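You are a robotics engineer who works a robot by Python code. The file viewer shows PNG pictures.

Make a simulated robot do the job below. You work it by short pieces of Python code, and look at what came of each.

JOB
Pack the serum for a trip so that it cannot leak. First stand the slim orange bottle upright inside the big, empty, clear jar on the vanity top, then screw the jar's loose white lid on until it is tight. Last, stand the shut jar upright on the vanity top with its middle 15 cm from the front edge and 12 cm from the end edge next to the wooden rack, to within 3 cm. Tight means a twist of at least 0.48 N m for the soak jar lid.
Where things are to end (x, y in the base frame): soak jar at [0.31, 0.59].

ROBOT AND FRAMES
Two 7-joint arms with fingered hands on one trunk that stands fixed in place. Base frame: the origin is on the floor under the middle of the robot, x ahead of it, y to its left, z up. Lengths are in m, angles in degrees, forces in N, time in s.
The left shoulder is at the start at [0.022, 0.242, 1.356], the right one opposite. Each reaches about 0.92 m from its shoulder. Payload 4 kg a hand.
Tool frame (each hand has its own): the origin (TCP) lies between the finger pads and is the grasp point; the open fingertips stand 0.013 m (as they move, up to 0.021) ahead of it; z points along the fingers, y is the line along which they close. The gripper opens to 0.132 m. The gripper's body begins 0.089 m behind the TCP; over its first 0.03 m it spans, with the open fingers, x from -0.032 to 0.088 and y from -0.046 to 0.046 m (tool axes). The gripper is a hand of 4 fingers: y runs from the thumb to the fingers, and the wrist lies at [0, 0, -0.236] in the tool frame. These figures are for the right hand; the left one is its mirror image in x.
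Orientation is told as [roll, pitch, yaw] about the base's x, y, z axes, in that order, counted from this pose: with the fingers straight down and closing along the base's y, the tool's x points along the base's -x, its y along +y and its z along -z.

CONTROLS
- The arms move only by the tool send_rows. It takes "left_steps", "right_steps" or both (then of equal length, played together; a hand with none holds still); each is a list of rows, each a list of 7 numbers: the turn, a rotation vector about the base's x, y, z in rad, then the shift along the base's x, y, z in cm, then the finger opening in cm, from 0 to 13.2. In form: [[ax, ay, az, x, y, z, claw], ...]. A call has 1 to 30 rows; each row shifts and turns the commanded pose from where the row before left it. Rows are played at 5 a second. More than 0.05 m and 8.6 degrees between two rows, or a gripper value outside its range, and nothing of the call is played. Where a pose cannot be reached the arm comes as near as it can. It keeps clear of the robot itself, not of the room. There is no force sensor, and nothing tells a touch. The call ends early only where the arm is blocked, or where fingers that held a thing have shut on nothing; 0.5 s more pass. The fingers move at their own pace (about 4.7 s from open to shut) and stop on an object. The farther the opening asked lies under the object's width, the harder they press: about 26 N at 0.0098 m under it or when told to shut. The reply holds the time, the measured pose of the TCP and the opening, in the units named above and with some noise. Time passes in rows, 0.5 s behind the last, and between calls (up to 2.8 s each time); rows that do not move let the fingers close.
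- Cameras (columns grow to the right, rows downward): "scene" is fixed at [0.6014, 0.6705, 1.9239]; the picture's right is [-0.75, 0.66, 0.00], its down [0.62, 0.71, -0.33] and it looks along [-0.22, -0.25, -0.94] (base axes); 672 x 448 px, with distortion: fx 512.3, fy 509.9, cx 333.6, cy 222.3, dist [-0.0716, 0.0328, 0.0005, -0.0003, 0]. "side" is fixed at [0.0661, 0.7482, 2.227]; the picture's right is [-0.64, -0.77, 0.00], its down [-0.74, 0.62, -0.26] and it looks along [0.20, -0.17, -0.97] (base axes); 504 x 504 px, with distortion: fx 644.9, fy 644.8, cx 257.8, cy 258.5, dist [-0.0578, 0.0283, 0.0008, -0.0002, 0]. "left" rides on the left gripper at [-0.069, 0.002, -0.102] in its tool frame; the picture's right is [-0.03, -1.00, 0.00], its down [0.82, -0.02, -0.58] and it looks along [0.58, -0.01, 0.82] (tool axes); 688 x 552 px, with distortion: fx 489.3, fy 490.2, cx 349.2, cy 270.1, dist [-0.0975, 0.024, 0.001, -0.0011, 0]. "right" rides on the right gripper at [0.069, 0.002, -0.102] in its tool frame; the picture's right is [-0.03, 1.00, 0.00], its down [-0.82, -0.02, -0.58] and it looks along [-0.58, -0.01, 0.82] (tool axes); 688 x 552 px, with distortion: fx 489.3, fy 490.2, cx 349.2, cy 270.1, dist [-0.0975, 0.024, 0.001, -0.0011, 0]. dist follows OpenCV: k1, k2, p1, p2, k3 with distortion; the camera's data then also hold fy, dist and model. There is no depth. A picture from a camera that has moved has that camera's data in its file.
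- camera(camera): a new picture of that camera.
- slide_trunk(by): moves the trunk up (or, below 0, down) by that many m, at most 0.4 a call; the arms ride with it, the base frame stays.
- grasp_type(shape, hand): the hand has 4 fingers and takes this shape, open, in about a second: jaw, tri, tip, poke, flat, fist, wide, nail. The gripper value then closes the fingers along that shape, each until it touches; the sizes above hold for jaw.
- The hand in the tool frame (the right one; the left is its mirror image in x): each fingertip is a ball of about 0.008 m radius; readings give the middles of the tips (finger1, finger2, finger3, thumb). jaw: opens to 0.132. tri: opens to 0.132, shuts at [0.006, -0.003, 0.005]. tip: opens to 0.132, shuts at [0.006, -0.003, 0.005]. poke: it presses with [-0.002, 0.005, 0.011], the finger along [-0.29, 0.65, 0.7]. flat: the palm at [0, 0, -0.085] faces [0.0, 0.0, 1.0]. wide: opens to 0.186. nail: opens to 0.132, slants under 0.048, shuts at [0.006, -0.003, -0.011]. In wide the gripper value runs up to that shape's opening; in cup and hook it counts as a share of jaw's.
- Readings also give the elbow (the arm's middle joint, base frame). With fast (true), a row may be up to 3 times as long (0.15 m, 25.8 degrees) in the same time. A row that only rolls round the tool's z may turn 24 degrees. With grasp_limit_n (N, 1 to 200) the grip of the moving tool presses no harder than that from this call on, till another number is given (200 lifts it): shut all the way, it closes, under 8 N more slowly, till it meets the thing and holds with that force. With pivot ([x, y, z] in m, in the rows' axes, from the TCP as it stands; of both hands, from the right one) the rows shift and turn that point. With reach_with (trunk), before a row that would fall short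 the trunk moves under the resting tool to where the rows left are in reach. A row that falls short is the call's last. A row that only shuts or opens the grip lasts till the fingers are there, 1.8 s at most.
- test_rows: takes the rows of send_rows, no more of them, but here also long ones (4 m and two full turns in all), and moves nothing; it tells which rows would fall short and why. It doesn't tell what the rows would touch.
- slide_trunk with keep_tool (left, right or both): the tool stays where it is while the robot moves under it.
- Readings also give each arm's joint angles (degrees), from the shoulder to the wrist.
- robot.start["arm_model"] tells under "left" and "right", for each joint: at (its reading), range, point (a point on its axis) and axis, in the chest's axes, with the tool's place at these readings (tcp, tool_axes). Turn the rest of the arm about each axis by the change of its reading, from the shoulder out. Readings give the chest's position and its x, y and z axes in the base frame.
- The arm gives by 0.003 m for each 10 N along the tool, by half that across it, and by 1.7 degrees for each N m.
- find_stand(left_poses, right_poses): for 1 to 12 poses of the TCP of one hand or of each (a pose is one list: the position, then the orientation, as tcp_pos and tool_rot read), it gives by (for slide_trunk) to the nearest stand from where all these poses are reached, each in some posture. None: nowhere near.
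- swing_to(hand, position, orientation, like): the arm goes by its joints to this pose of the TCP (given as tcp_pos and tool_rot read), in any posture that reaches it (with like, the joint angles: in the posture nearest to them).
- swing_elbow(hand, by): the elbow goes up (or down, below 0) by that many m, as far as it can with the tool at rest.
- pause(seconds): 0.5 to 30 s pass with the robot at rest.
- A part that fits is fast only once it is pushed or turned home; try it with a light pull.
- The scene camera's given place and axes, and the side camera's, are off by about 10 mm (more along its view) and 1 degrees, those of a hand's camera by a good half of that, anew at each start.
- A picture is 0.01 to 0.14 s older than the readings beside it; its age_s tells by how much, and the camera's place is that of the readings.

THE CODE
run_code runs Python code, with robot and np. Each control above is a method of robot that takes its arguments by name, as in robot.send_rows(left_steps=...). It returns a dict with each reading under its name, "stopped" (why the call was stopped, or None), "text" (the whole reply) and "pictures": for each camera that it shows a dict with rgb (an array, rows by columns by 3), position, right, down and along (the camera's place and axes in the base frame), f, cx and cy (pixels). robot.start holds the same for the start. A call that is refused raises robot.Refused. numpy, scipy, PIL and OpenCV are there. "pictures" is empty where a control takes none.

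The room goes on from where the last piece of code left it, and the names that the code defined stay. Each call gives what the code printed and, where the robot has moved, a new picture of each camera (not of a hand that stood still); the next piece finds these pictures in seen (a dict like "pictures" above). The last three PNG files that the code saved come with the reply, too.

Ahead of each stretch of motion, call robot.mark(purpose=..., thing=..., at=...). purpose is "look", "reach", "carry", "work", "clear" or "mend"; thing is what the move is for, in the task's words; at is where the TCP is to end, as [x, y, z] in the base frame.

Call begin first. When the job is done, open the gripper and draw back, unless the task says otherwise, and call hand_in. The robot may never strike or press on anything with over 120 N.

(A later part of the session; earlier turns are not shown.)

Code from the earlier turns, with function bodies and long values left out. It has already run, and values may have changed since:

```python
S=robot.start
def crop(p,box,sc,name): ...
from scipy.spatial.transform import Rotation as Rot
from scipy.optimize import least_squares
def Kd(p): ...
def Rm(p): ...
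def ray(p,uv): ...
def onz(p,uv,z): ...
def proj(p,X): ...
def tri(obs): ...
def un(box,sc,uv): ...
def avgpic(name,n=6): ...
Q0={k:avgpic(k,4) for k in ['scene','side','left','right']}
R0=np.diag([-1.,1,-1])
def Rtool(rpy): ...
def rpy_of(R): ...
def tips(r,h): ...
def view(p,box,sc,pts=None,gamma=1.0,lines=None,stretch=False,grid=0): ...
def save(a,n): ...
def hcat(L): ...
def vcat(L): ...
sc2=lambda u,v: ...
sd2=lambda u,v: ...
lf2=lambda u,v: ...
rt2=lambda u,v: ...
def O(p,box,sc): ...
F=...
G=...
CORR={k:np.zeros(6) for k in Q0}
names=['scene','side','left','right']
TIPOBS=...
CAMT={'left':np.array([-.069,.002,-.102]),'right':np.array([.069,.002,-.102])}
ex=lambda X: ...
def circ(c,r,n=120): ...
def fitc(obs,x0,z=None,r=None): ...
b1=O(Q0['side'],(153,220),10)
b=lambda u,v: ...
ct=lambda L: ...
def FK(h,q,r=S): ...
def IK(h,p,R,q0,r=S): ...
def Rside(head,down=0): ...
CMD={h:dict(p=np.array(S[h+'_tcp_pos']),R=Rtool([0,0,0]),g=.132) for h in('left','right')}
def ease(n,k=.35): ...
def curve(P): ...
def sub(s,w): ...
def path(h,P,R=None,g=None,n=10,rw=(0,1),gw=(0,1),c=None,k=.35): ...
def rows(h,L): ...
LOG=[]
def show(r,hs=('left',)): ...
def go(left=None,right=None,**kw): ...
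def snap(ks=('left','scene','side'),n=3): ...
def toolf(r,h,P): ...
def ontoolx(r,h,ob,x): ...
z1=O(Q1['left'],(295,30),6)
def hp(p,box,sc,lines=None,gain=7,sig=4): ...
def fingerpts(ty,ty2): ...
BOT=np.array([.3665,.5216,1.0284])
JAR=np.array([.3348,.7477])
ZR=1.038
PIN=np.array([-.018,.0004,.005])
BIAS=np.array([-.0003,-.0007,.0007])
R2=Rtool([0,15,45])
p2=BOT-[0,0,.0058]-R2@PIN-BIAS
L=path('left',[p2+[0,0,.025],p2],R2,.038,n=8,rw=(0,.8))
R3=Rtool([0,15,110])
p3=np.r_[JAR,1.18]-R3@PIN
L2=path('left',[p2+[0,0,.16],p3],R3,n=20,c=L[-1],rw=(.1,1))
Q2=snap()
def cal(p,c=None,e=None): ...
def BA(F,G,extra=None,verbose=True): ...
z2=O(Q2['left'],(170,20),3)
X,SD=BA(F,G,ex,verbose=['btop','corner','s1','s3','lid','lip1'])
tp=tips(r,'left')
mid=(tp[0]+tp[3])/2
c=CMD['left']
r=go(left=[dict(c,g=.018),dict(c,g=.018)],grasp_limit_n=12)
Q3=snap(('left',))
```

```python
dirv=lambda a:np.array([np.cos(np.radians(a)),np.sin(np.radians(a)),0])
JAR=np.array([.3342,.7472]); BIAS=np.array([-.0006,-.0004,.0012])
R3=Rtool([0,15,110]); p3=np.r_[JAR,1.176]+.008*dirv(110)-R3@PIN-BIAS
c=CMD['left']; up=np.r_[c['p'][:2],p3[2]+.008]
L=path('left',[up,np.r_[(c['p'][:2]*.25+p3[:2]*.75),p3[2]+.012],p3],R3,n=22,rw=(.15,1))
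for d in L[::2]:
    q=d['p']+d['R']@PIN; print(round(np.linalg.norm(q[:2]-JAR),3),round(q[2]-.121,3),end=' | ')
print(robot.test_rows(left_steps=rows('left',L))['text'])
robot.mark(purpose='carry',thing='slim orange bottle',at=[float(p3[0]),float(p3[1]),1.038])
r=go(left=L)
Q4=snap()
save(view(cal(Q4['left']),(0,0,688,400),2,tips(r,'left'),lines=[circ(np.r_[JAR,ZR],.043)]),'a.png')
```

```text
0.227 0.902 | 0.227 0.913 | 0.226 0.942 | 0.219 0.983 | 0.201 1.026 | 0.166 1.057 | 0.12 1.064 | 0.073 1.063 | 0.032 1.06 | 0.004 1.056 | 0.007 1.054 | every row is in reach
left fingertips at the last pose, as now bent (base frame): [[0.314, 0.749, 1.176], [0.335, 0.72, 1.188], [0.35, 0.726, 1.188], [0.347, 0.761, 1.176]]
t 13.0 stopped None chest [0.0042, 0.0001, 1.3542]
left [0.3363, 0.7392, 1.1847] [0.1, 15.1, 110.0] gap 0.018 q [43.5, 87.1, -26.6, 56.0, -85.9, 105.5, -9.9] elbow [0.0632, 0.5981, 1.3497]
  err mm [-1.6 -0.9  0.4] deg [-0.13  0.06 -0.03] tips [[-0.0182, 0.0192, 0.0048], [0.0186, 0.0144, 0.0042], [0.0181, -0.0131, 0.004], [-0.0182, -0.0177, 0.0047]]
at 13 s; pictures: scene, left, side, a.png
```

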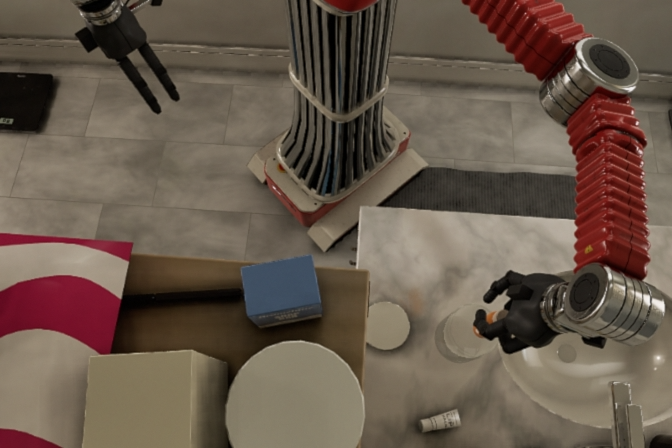

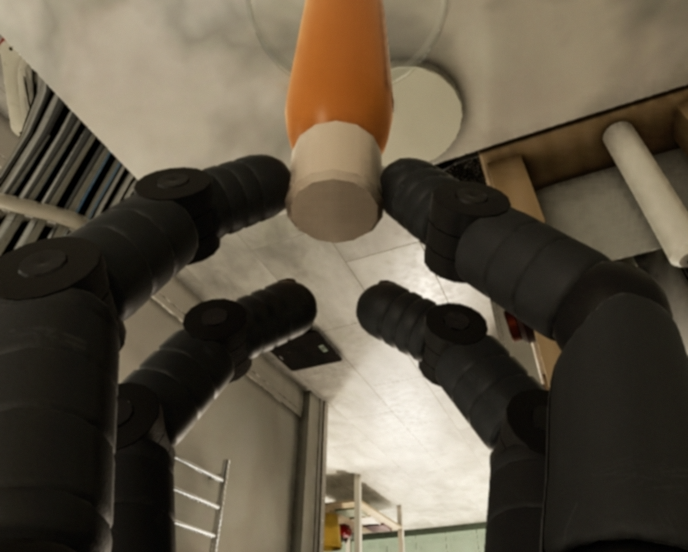

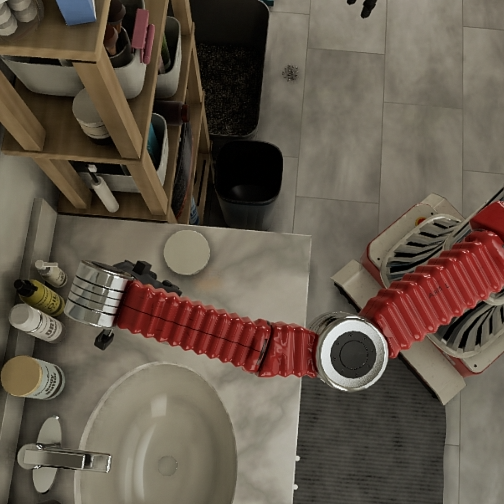

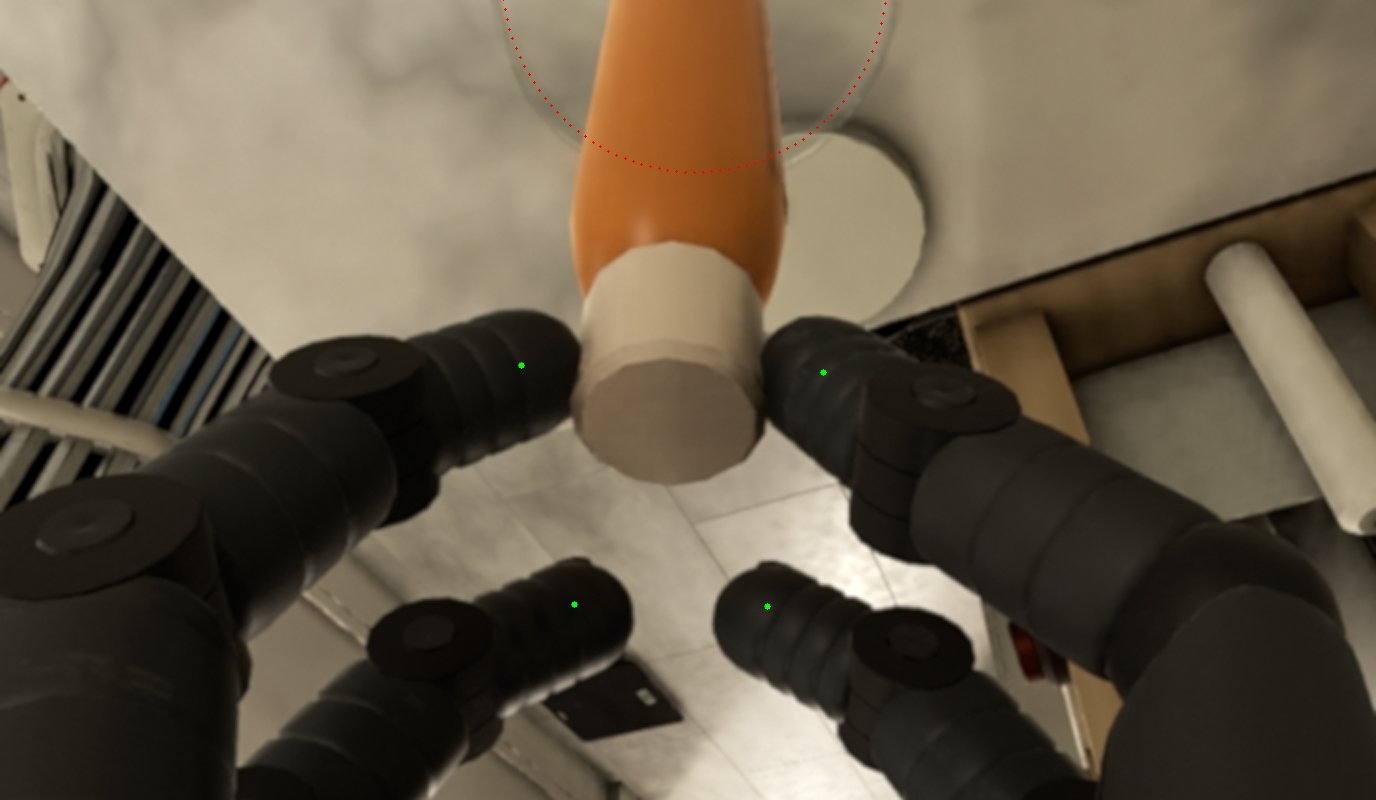

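```python
BIAS=np.array([-.0009,-.0006,.001])
JAR=np.array([.3345,.7470])
p4=np.r_[JAR,1.040]+.008*dirv(110)-R3@PIN-BIAS
r=go(left=path('left',[p4],n=11))
Q5=snap(n=5)
save(view(cal(Q5['left']),(100,0,590,400),2.8,tips(r,'left'),gamma=.8,lines=[circ(np.r_[JAR,ZR],.043,60)]),'a.png')
save(view(cal(Q5['scene']),(425,280,545,380),8,gamma=.7,lines=[circ(np.r_[JAR,ZR],.043,60)]),'b.png')
```

```text
t 15.7 stopped None chest [0.004, 0.0001, 1.3542]
left [0.3377, 0.7402, 1.0501] [0.1, 15.1, 110.0] gap 0.0181 q [28.3, 86.0, -36.4, 54.5, -73.2, 84.9, -15.5] elbow [0.0636, 0.5937, 1.3344]
  err mm [-0.8  0.1  1.6] deg [-0.13  0.06 -0.03] tips [[-0.0182, 0.0192, 0.0048], [0.0186, 0.0144, 0.0042], [0.0177, -0.0145, 0.0039], [-0.0182, -0.0177, 0.0047]]
at 16 s; pictures: scene, left, side, a.png, b.png
```

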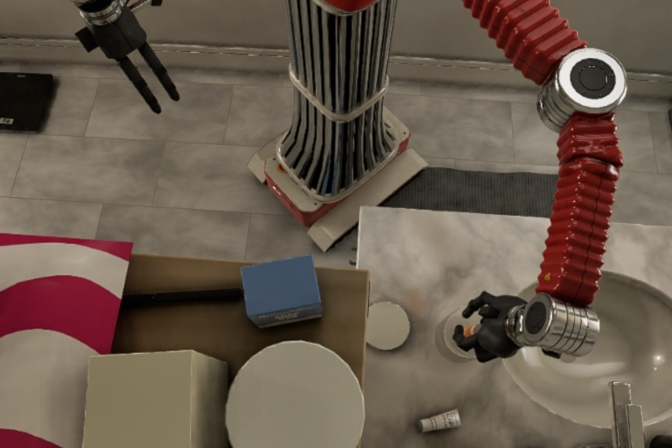

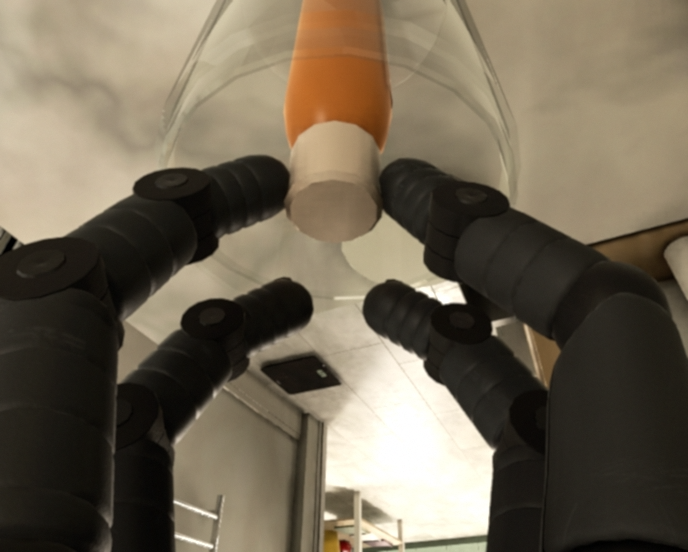

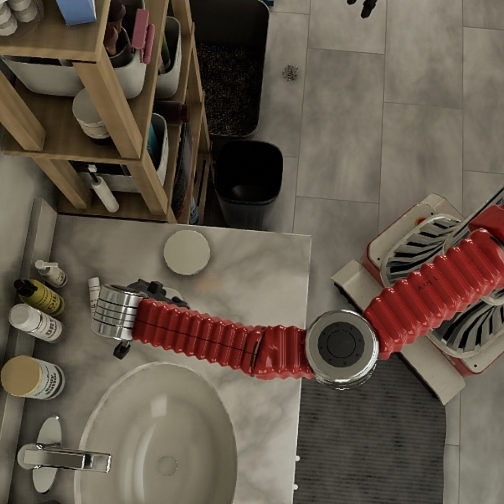

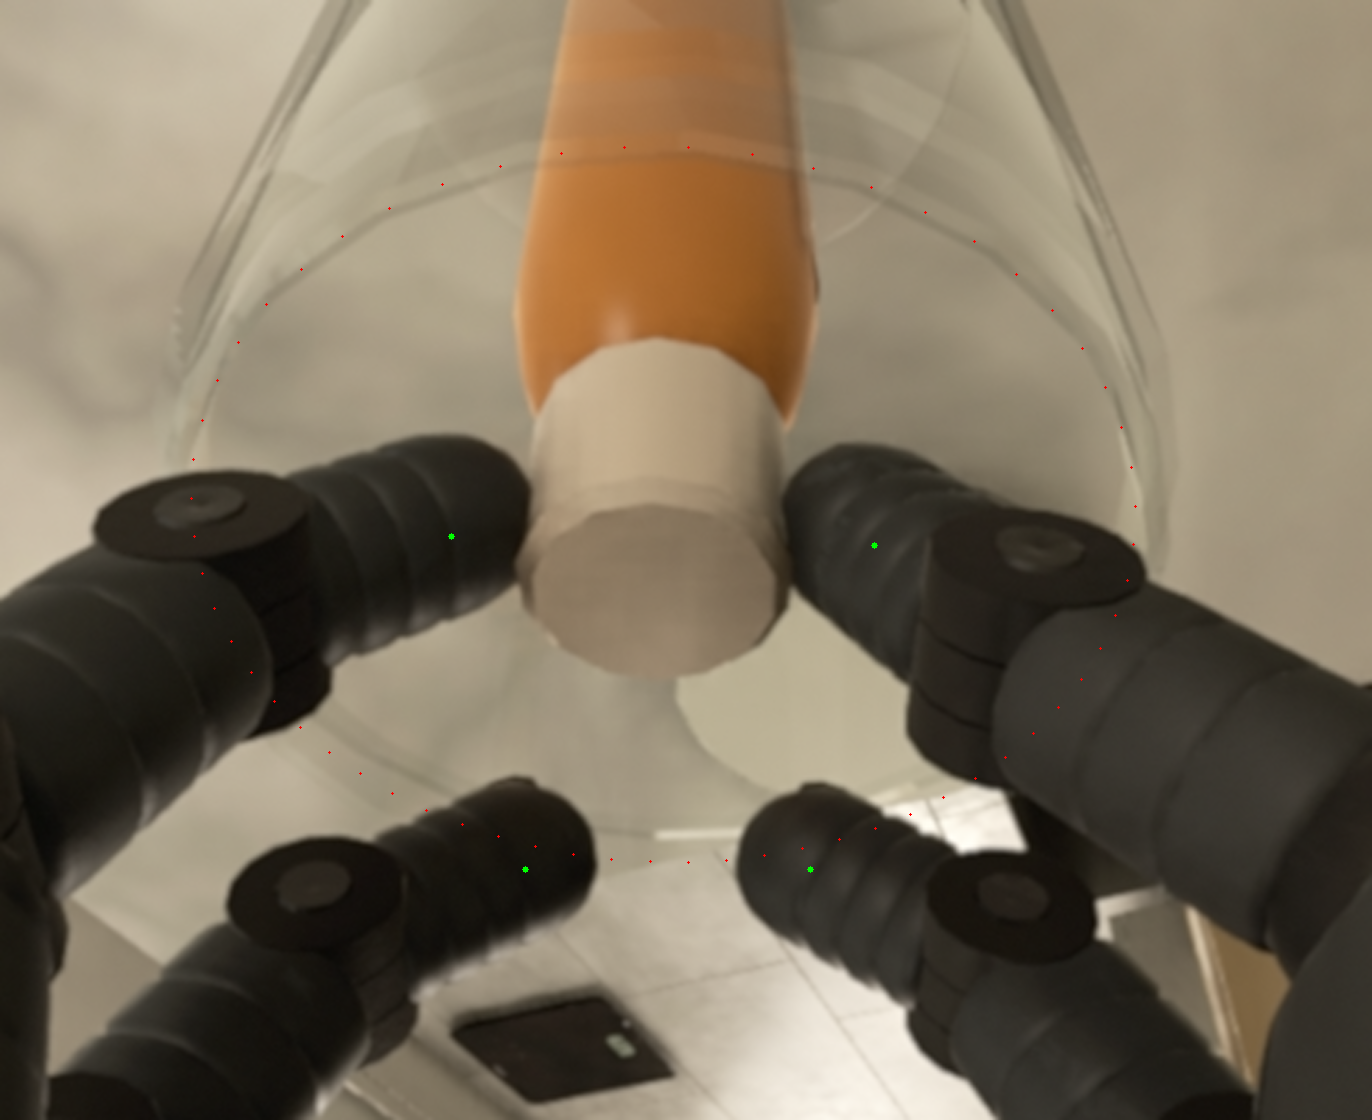

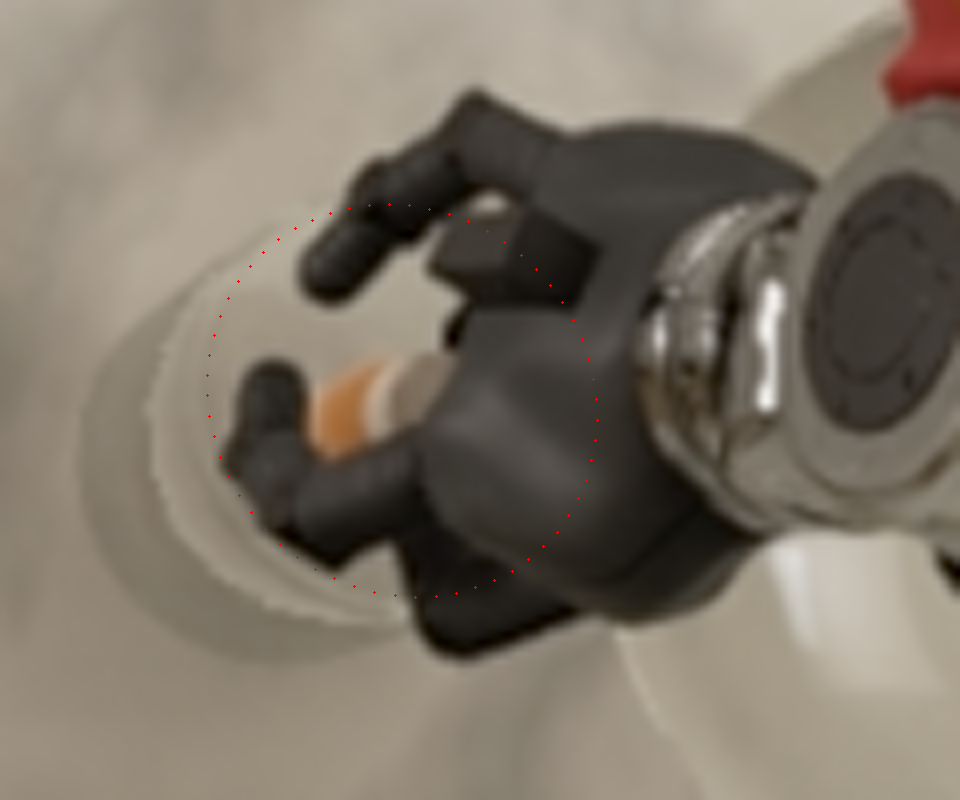

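```python
save(hp(Q5['left'],(140,0,540,330),3.4,gain=9,sig=5),'a.png')
save(hp(Q4['left'],(230,0,480,180),5,gain=6,sig=5),'b.png')
```

```text
at 16 s; pictures: a.png, b.png
```

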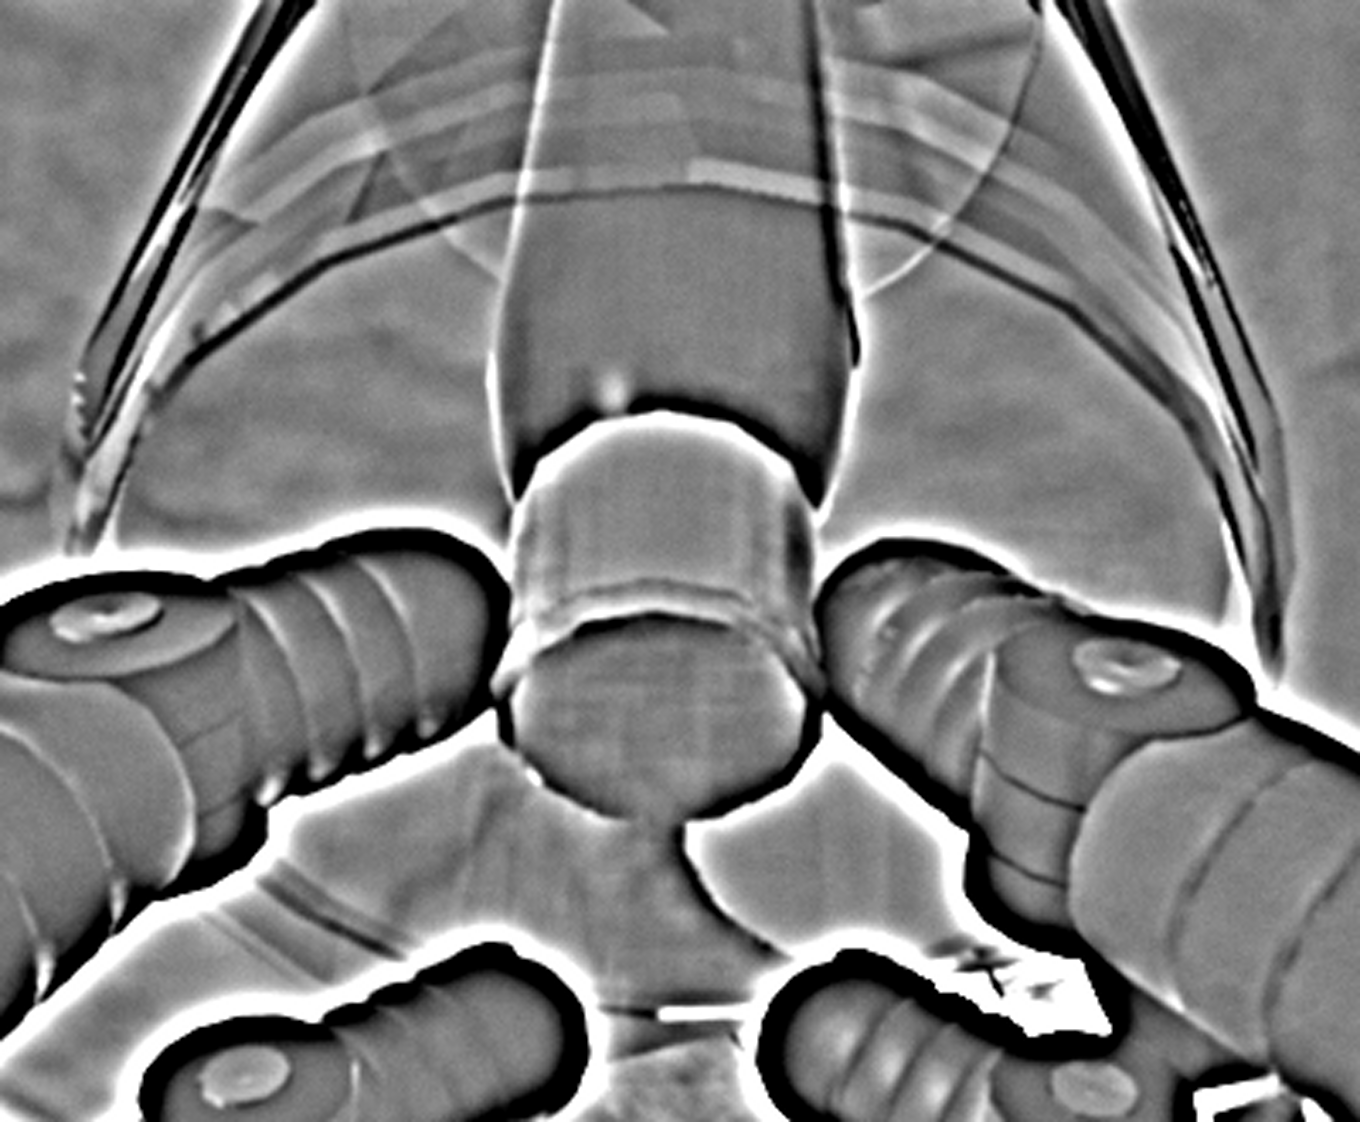

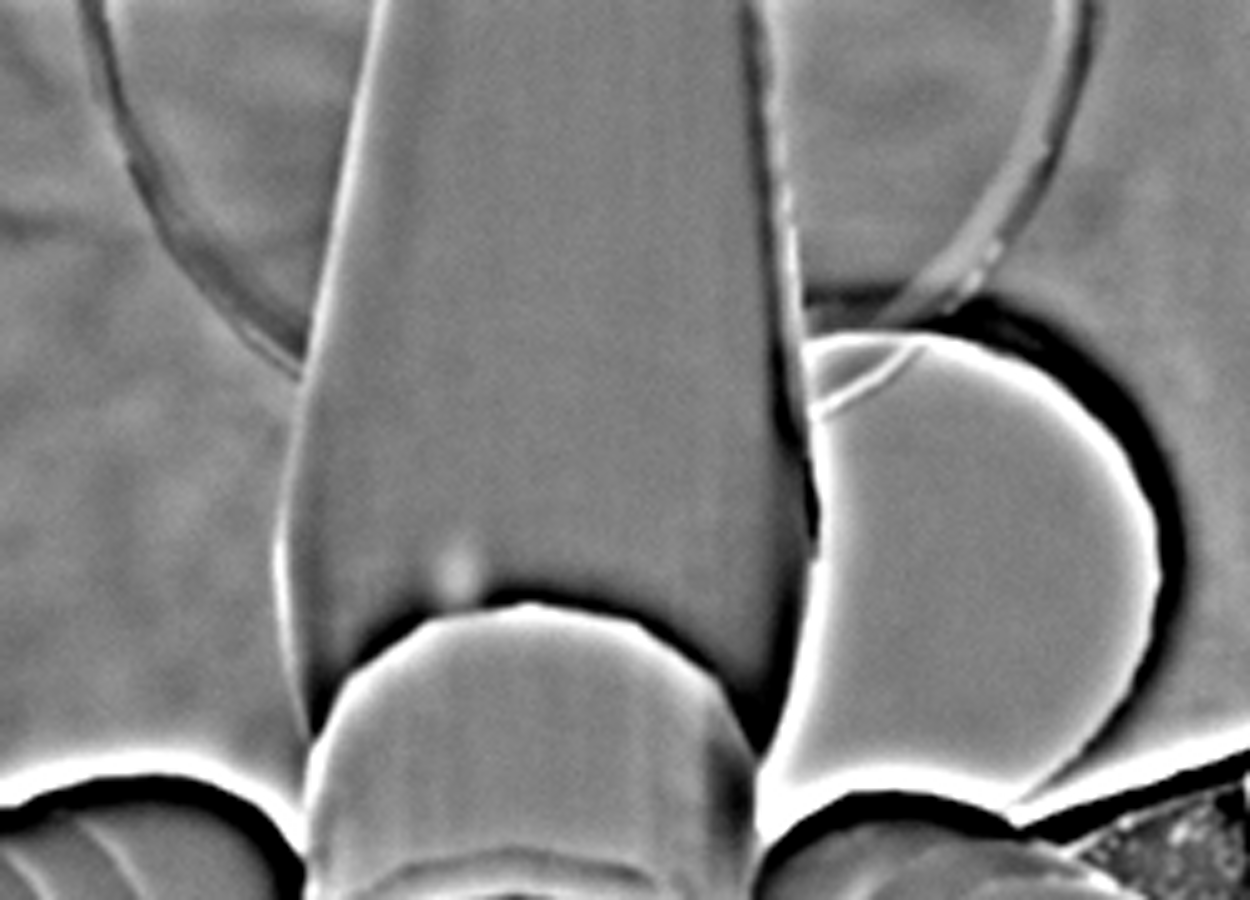

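```python
e5=O(Q5['left'],(140,0),3.4); e4=O(Q4['left'],(230,0),5)
inn=[e5(500,200),e5(690,182),e5(900,222),e5(1070,305),e5(1180,420),e5(1225,520),e5(335,256),e5(195,350),e5(120,475),e5(680,1022),e5(620,1017),e5(258,885),e5(330,932),e5(390,962)]
print('inner5',fitc(inn,[.33,.74,1.03,.043]))
inn4=[e4(105,5),e4(135,120),e4(195,230),e4(300,335),e4(1058,5),e4(1025,130),e4(970,220),e4(880,315)]
print('inner',fitc(inn+inn4,[.33,.74,1.03,.043]))
out=[e5(690,158),e5(500,176),e5(900,198),e5(330,232),e5(1075,280),e5(1270,600),e5(65,540),e5(205,915),e5(320,985),e4(78,5),e4(115,140),e4(175,255),e4(295,380),e4(1095,5),e4(1065,150),e4(1000,265),e4(830,412)]
print('outer',fitc(out,[.33,.74,1.03,.046]))
fl=[e5(345,20),e5(370,110),e5(420,200),e5(490,272),e5(870,295),e5(940,238),e5(1005,150),e5(1038,50)]
for z in(.902,.906,.910,.914): print(z,fitc(fl,[.33,.74,z,.046],z=z))
a=O(Q0['scene'],(355,292),10); b=lambda u,v:b1(u-650,v)
LO=[a(310,95),a(190,120),a(440,135),a(515,220),a(553,340),a(520,460),a(430,550),a(310,581),a(200,558),a(120,500),b(990,97),b(870,130),b(790,210),b(757,330),b(800,455),b(900,530),b(1000,548),b(1110,505),b(1190,430),b(1221,320),b(1190,205),b(1110,130)]
print('lid',fitc(LO+[e4(870,330),e4(960,337),e4(1050,375),e4(1125,455),e4(1163,560),e4(1140,670),e4(1080,755),e4(1025,800),e5(683,835),e5(715,905),e5(790,955)],[.42,.63,.92,.045]))
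tp=tips(r,'left'); print(tp.round(4),(tp[0]+tp[3])/2)
```

```text
inner5 (array([0.306 , 0.8303, 1.1312, 0.    ]), array([-0., -0., -0.,  0.,  0.,  0., -0.,  0.,  0., -0., -0.,  0.,  0.,  0.]))
inner (array([0.3346, 0.745 , 1.0336, 0.0433]), array([-1. , -0.8, -0.5,  0.4,  0.9,  1.1, -0.7,  0.2,  0.3, -0.2, -0.6,  0.2, -0.1, -0.2,  0.6,  0.5,  0.4,  0.1,  0.4,  0.2, -0.5, -0.9]))
outer (array([0.3349, 0.7456, 1.0385, 0.0458]), array([ 0.1, -0.1,  0. , -0.1,  0.2, -0.4,  0. ,  0.6, -0.4,  0.1, -0.3, -0.2,  0.2, -0.1,  0.3,  0.1, -0.1]))
0.902 (array([0.3354, 0.7449, 0.902 , 0.0464]), array([ 0.3, -0.2, -0.2,  0.2,  0.2, -0.2, -0. ,  0. ,  0. ]))
0.906 (array([0.3349, 0.7464, 0.906 , 0.0455]), array([ 0.3, -0.2, -0.2,  0.2,  0.2, -0.2, -0. ,  0. ,  0. ]))
0.91 (array([0.3344, 0.7479, 0.91  , 0.0447]), array([ 0.2, -0.2, -0.2,  0.1,  0.2, -0.2, -0. ,  0. ,  0. ]))
0.914 (array([0.3339, 0.7494, 0.914 , 0.0439]), array([ 0.2, -0.2, -0.2,  0.1,  0.2, -0.2, -0. ,  0. ,  0. ]))
lid (array([0.4277, 0.6318, 0.9173, 0.0485]), array([-0.1,  0.1,  0.5, -0.2,  0.7, -0. , -0.2, -0.1,  0.7,  1.3, -0.6, -0.3, -0.4, -0.2,  0.1,  0.5,  1.5,  0. ,  0.8,  0.3, -0.2, -1. , -0.6, -0.6, -0.8,
       -1.5, -0.4,  0.1,  1.1,  2.1, -0.4, -0.6, -1.5]))
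[[0.3141 0.749  1.0408]
 [0.3307 0.7174 1.0509]
 [0.3575 0.7281 1.0509]
 [0.3487 0.7616 1.0408]] [0.3314007  0.7552901  1.04077409]
at 16 s; pictures: none, as the robot has not moved
```

```python
JAR=np.array([.3348,.7460])
v5=O(Q5['left'],(100,0),2.8)
for uv,x in [((200,512),-.027),((1038,555),-.027),((315,895),.009),((1012,905),.009)]: print(uv,ontoolx(r,'left',v5(*uv),x))
for ty,ty2 in[(.0185,.0145),(.021,.021)]:
  o=[]
  for off in [.004,.006,.008,.01,.012,.014]:
    Pp=fingerpts(ty,ty2)-[-.018,0,.005]; c,s=np.cos(np.radians(15)),np.sin(np.radians(15))
    h=Pp[:,0]*c+Pp[:,2]*s-off; up=Pp[:,0]*s-Pp[:,2]*c; rad=np.hypot(h,Pp[:,1])
    for dep in np.arange(-.01,.04,.0005):
        if np.hypot(np.maximum(.0428-rad,0),np.maximum(up-dep,0)).min()<.008: break
    o.append(float(round(dep*1000,1)))
  print(o)
p5=np.r_[JAR,1.029]+.009*dirv(110)-R3@PIN-BIAS
r=go(left=path('left',[p5],n=5))
Q6=snap(n=4)
tp=tips(r,'left'); print((tp[0]+tp[3])/2)
save(hp(Q6['left'],(140,0,540,380),3.4,gain=9,sig=5,lines=[circ(np.r_[.3349,.7456,1.0385],.0458,80)]),'a.png')
```

```text
(200, 512) [-0.027   0.0353 -0.0096]
(1038, 555) [-0.027  -0.0268 -0.0141]
(315, 895) [ 0.009   0.031  -0.0115]
(1012, 905) [ 0.009  -0.031  -0.0112]
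[10.5, 10.5, 10.0, 9.0, 8.5, 7.5]
[4.0, 6.0, 8.5, 8.0, 7.0, 6.0]
t 17.2 stopped None chest [0.004, -0.0003, 1.3542]
left [0.3383, 0.7393, 1.0405] [0.2, 15.0, 110.0] gap 0.0181 q [27.8, 85.4, -36.7, 54.1, -73.2, 84.0, -15.8] elbow [0.0647, 0.594, 1.3252]
  err mm [-0.2 -0.8  3. ] deg [-0.07  0.18 -0.05] tips [[-0.0178, 0.0183, 0.0049], [0.0183, 0.0154, 0.0044], [0.0178, -0.0118, 0.0038], [-0.0184, -0.0188, 0.006]]
[0.33301993 0.75448219 1.03055027]
at 17 s; pictures: scene, left, side, a.png
```

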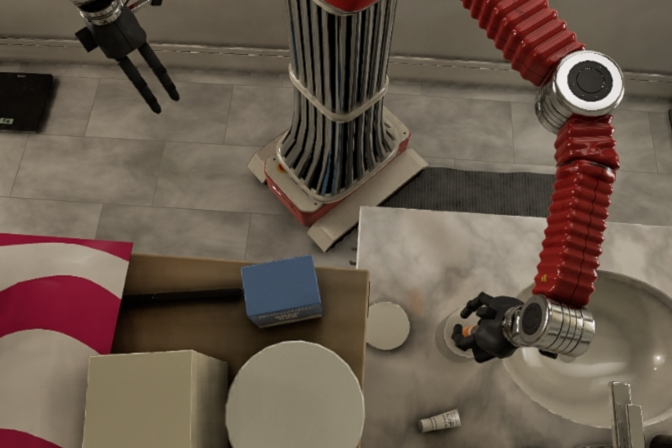

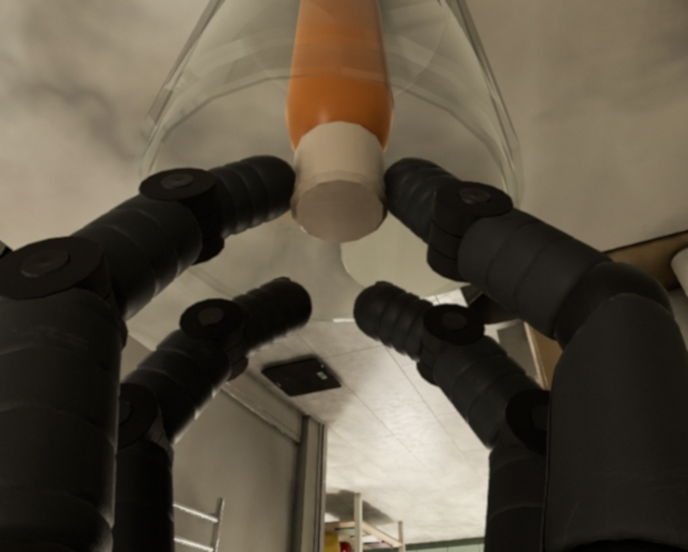

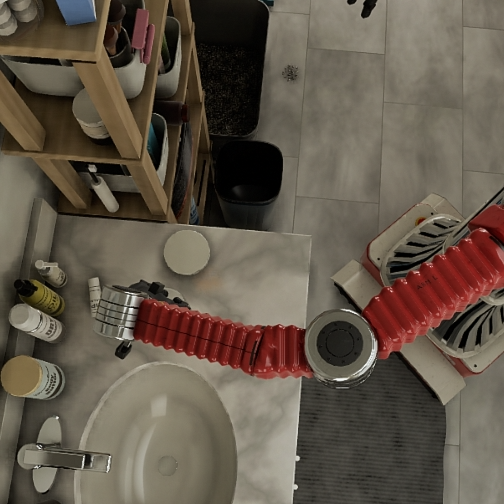

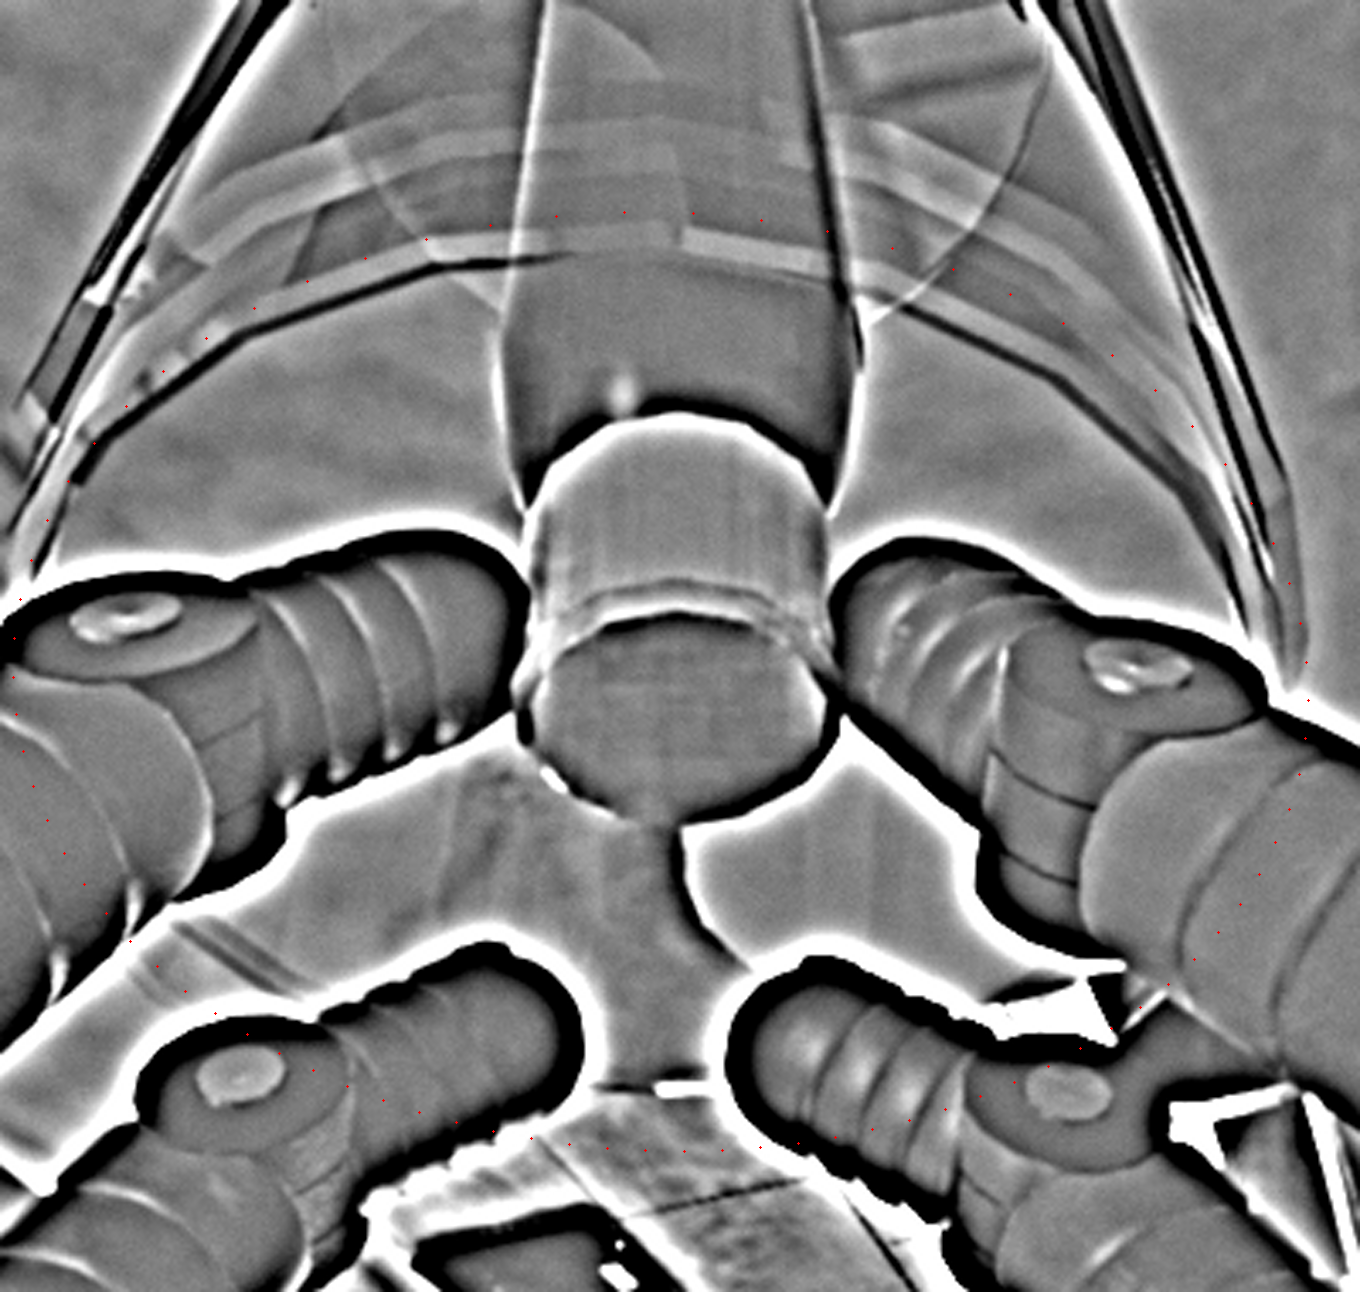

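```python
c=CMD['left']
robot.mark(purpose='clear',thing='slim orange bottle',at=(c['p']+[0,0,.003]).tolist())
r=go(left=[dict(c,g=.0215),dict(c,g=.025,p=c['p']+[0,0,.0008]),dict(c,g=.025,p=c['p']+[0,0,.0015]),dict(c,g=.028,p=c['p']+[0,0,.003])])
Q7=snap(n=4)
tp=tips(r,'left'); print((tp[0]+tp[3])/2)
save(hp(Q7['left'],(140,0,540,380),3.4,gain=9,sig=5,lines=[circ(np.r_[.3349,.7456,1.0385],.0458,80)]),'a.png')
```

```text
t 18.9 stopped None chest [0.0039, -0.0001, 1.3542]
left [0.3368, 0.7409, 1.0423] [0.3, 14.9, 109.9] gap 0.0283 q [28.1, 85.4, -36.6, 54.0, -73.5, 84.4, -15.8] elbow [0.0656, 0.5922, 1.3261]
  err mm [-1.7  0.8  1.8] deg [-0.    0.31 -0.18] tips [[-0.0181, 0.0229, 0.0054], [0.0179, 0.0205, 0.0046], [0.0183, -0.015, 0.0027], [-0.0183, -0.0231, 0.0059]]
[0.33137414 0.75609564 1.03215973]
at 19 s; pictures: scene, left, side, a.png
```

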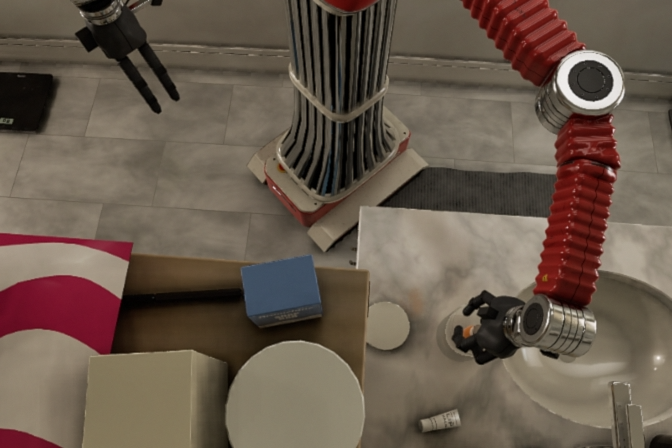

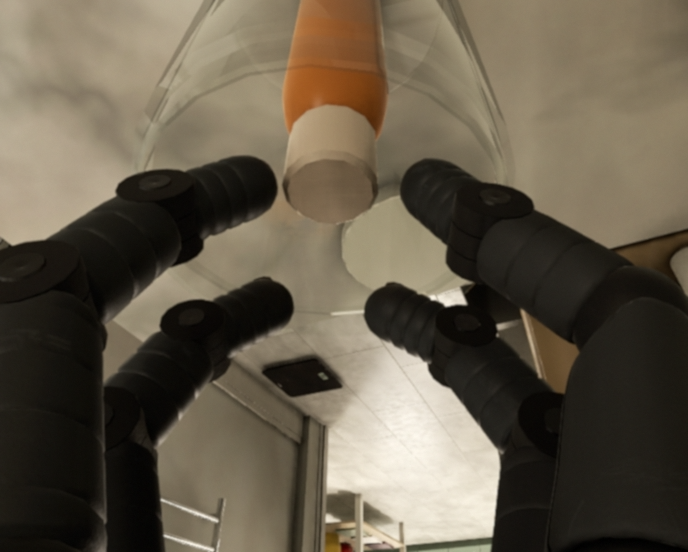

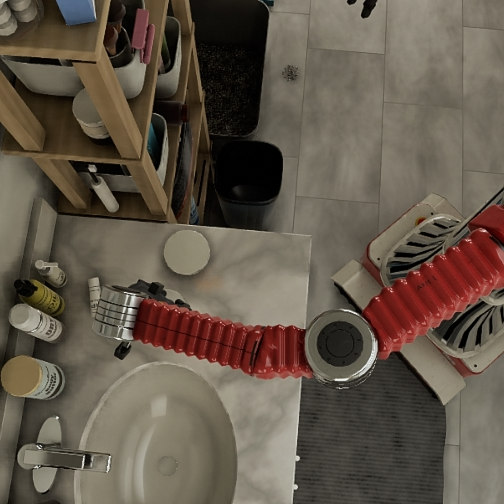

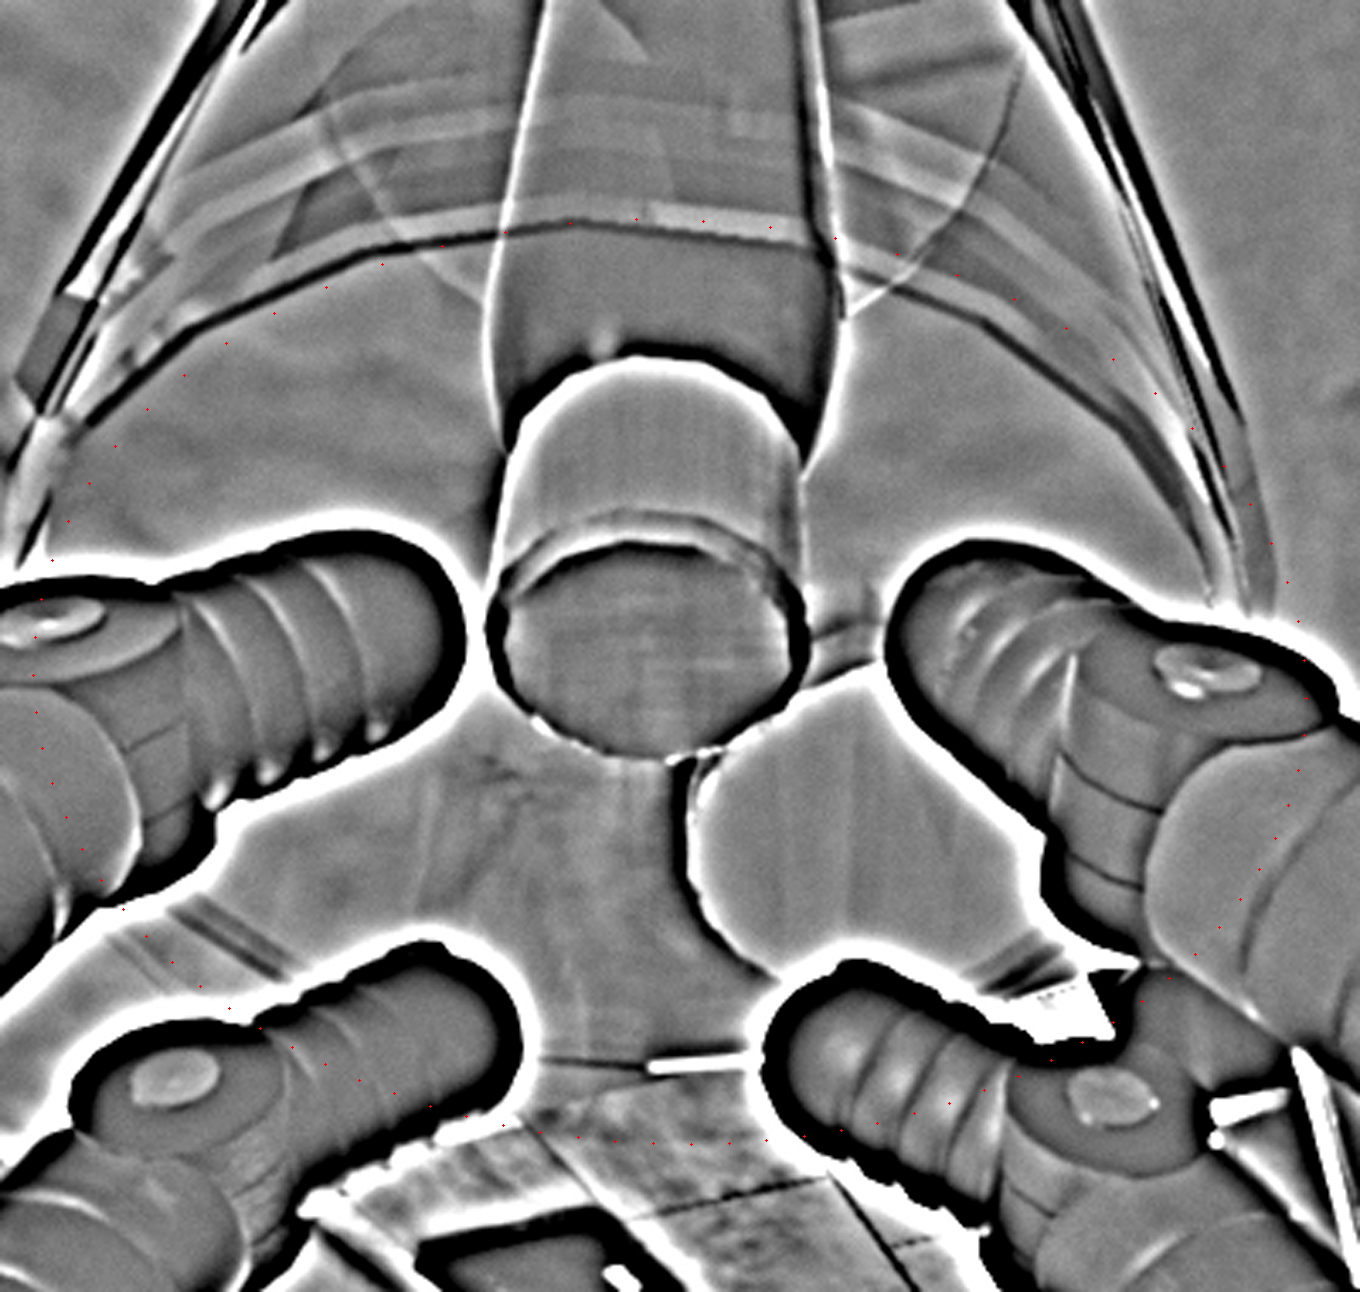

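```python
r4=LOG[3]; r5=LOG[4]; print(r4['left_tcp_pos'],r5['left_tcp_pos'])
def tw(r,h,P): return np.array(r[h+'_tcp_pos'])+np.array(P)@Rtool(r[h+'_tool_rot']).T
def boxl(lo,hi):
    out=[]
    for ax in range(3):
        o=[i for i in range(3) if i!=ax]
        for a in(lo,hi):
            for b in(lo,hi):
                p=np.zeros(3);q=np.zeros(3);p[ax]=lo[ax];q[ax]=hi[ax];p[o[0]]=q[o[0]]=a[o[0]];p[o[1]]=q[o[1]]=b[o[1]];out+=list(np.linspace(p,q,25))
    return np.array(out)
bx=boxl([.025,-.012,-.135],[.05,.012,-.095])
save(hcat([view(cal(Q4['side']),(90,250,180,330),7,gamma=.55,lines=[tw(r4,'left',bx)]),view(cal(Q5['scene']),(450,285,535,365),7,gamma=.55,lines=[tw(r5,'left',bx)])]),'a.png')
l4=O(Q4['left'],(0,0),2)
print('shelf corner',ct([l4(957,306),sd2(401,530)]),'post foot',ct([l4(975,325),sd2(398,514)]))
for uv in[(230,130),(338,385),(401,528)]:
    o,v=ray(cal(Q0['side']),sd2(*uv)[1]); t=((np.array([.5125,.62])-o[:2])@v[:2])/(v[:2]@v[:2]); print((o+t*v).round(3))
save(view(cal(Q0['scene']),(60,0,200,130),5,gamma=.6,lines=[tw(S,'right',bx*[-1,1,1])]),'b.png')
```

```text
[0.3363, 0.7392, 1.1847] [0.3377, 0.7402, 1.0501]
shelf corner (array([0.5102, 0.6206, 0.9059]), [0.0007, 0.0007]) post foot (array([0.5247, 0.6133, 0.9038]), [0.0004, 0.0004])
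[0.513 0.621 1.544]
[0.513 0.621 1.227]
[0.512 0.62  0.906]
at 19 s; pictures: a.png, b.png
```

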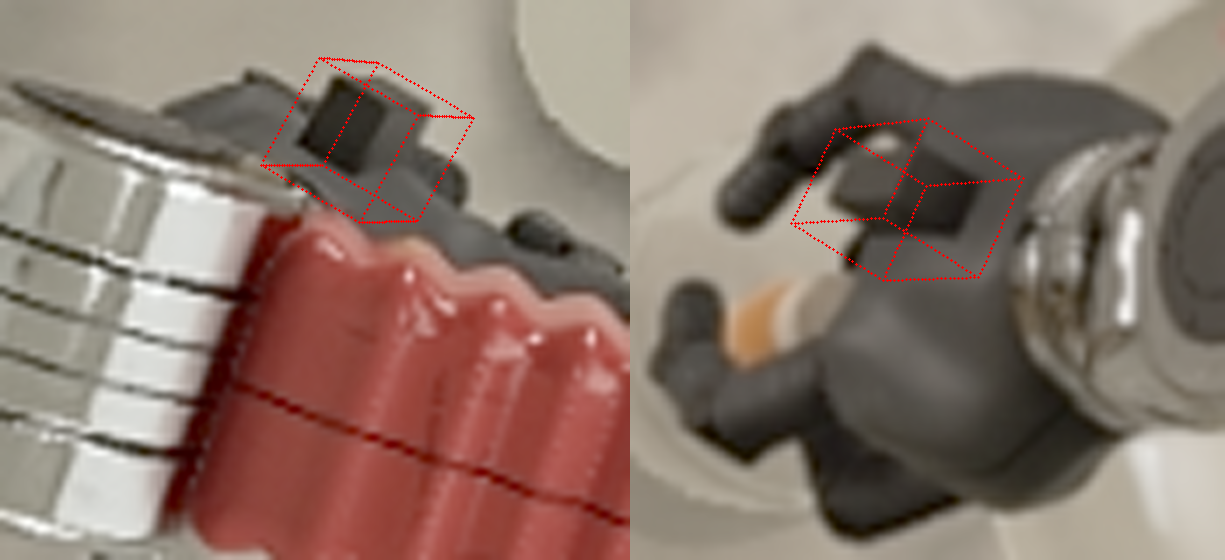

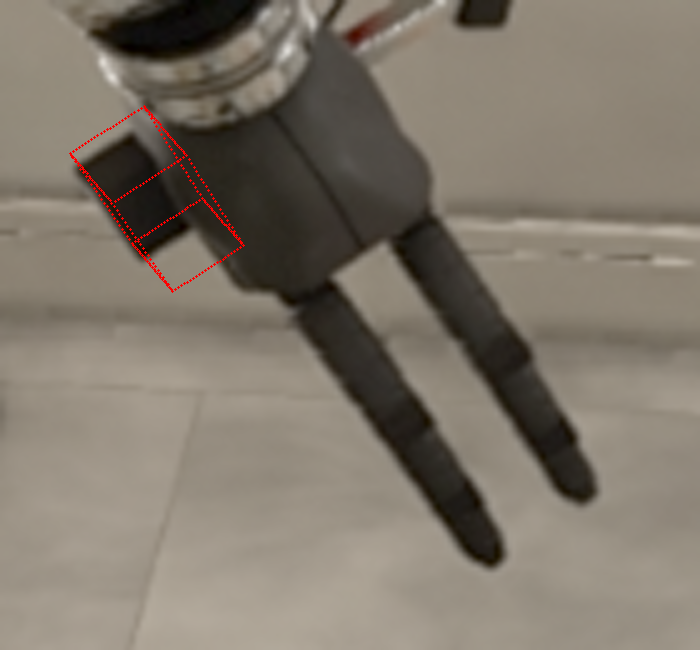

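```python
def handpts(g,h='left'):
    t=g/2+.008; Pf=fingerpts(t,t); rad=[.009]*len(Pf)
    Pb=np.vstack([boxl([-.035,-.046,-.138],[.035,.046,-.085])[::3],boxl([-.088,-.012,-.125],[-.055,.014,-.089])[::4],boxl([.025,-.012,-.135],[.05,.012,-.1])[::4]])
    P=np.vstack([Pf,Pb,[[0,0,-.17],[0,0,-.236]]]); rad=np.r_[rad,np.zeros(len(Pb)),.035,.051]
    return P*([1,1,1] if h=='left' else [-1,1,1]),rad
u1=np.array([.7071,.7071]);u2=np.array([.7071,-.7071])
def drack(P):
    d=P[:,:2]-[.511,.62]; a=d@u1; b=d@u2; return np.hypot(np.maximum(-a,0),np.maximum(np.maximum(-b,b-.7),0))
def djar(P,c,top=1.039,r=.049): return np.hypot(np.maximum(np.linalg.norm(P[:,:2]-c,axis=1)-r,0),np.maximum(P[:,2]-top,0))
def dtab(P):
    d=P[:,:2]-[.289,.405]; return np.sqrt(np.maximum(-d@u1,0)**2+np.maximum(d@u2,0)**2+np.maximum(P[:,2]-.903,0)**2)
def clear(L,h='left',top=1.039):
    o=[]
    for d in L:
        P,rad=handpts(d['g'],h); W=d['p']+P@d['R'].T
        o.append([(drack(W)-rad).min(),(djar(W,JAR,top)-rad).min(),(dtab(W)-rad).min()])
    o=(np.array(o).T*1000).round().astype(int); print('rack',o[0],'\njar',o[1],'\ntable',o[2]); return o
LID=np.array([.4275,.632,.9165]); JAR=np.array([.332,.746])
R4=Rtool([0,0,170]); p6=np.r_[LID[:2],.965]-BIAS; c=CMD['left']
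L=path('left',[c['p']+[0,0,.055],np.r_[p6[:2],1.10],p6],R4,.12,n=24,rw=(.1,.75),gw=(.08,1))
o=clear(L); print(robot.test_rows(left_steps=rows('left',L))['text'])
assert o[0].min()>15 and o[1,8:].min()>12
robot.mark(purpose='clear',thing='slim orange bottle',at=(c['p']+[0,0,.04]).tolist())
robot.mark(purpose='reach',thing='white lid',at=[.4275,.632,.917])
r=go(left=L)
Q8=snap(n=4); r8=r
save(view(cal(Q8['left']),(100,0,590,400),2.8,tips(r,'left'),gamma=.8,lines=[circ(LID,.0485,60)]),'a.png')
save(view(cal(Q8['scene']),(425,280,545,380),8,gamma=.7,lines=[circ(np.r_[JAR,ZR],.043,60)]),'b.png')
```

```text
rack [169 169 169 167 164 158 147 135 122 107  89  73  60  51  44  38  35  34  33  33  33  33  33  33] 
jar [-9 -9 -9 -1  9 20 29 36 40 45 48 49 46 43 40 38 39 40 41 41 41 41 41 41] 
table [119 122 127 135 145 156 165 172 175 177 176 170 159 146 132 117 101  86  73  63  55  50  47  47]
every row is in reach
left fingertips at the last pose, as now bent (base frame): [[0.405, 0.613, 0.96], [0.441, 0.609, 0.961], [0.448, 0.644, 0.962], [0.413, 0.658, 0.959]]
t 24.2 stopped None chest [0.0042, 0.0, 1.3537]
left [0.4264, 0.6331, 0.9649] [0.0, -0.3, 170.3] gap 0.1186 q [34.4, 72.9, -41.4, 73.5, -102.0, 80.3, 75.2] elbow [0.1075, 0.5726, 1.2647]
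  err mm [-2.   0.5  0.9] deg [0.05 0.3  0.3 ] tips [[-0.018, 0.0673, 0.0062], [0.0179, 0.0679, 0.0052], [0.0182, -0.0678, 0.0062], [-0.0183, -0.0692, 0.0064]]
at 24 s; pictures: scene, left, side, a.png, b.png
```

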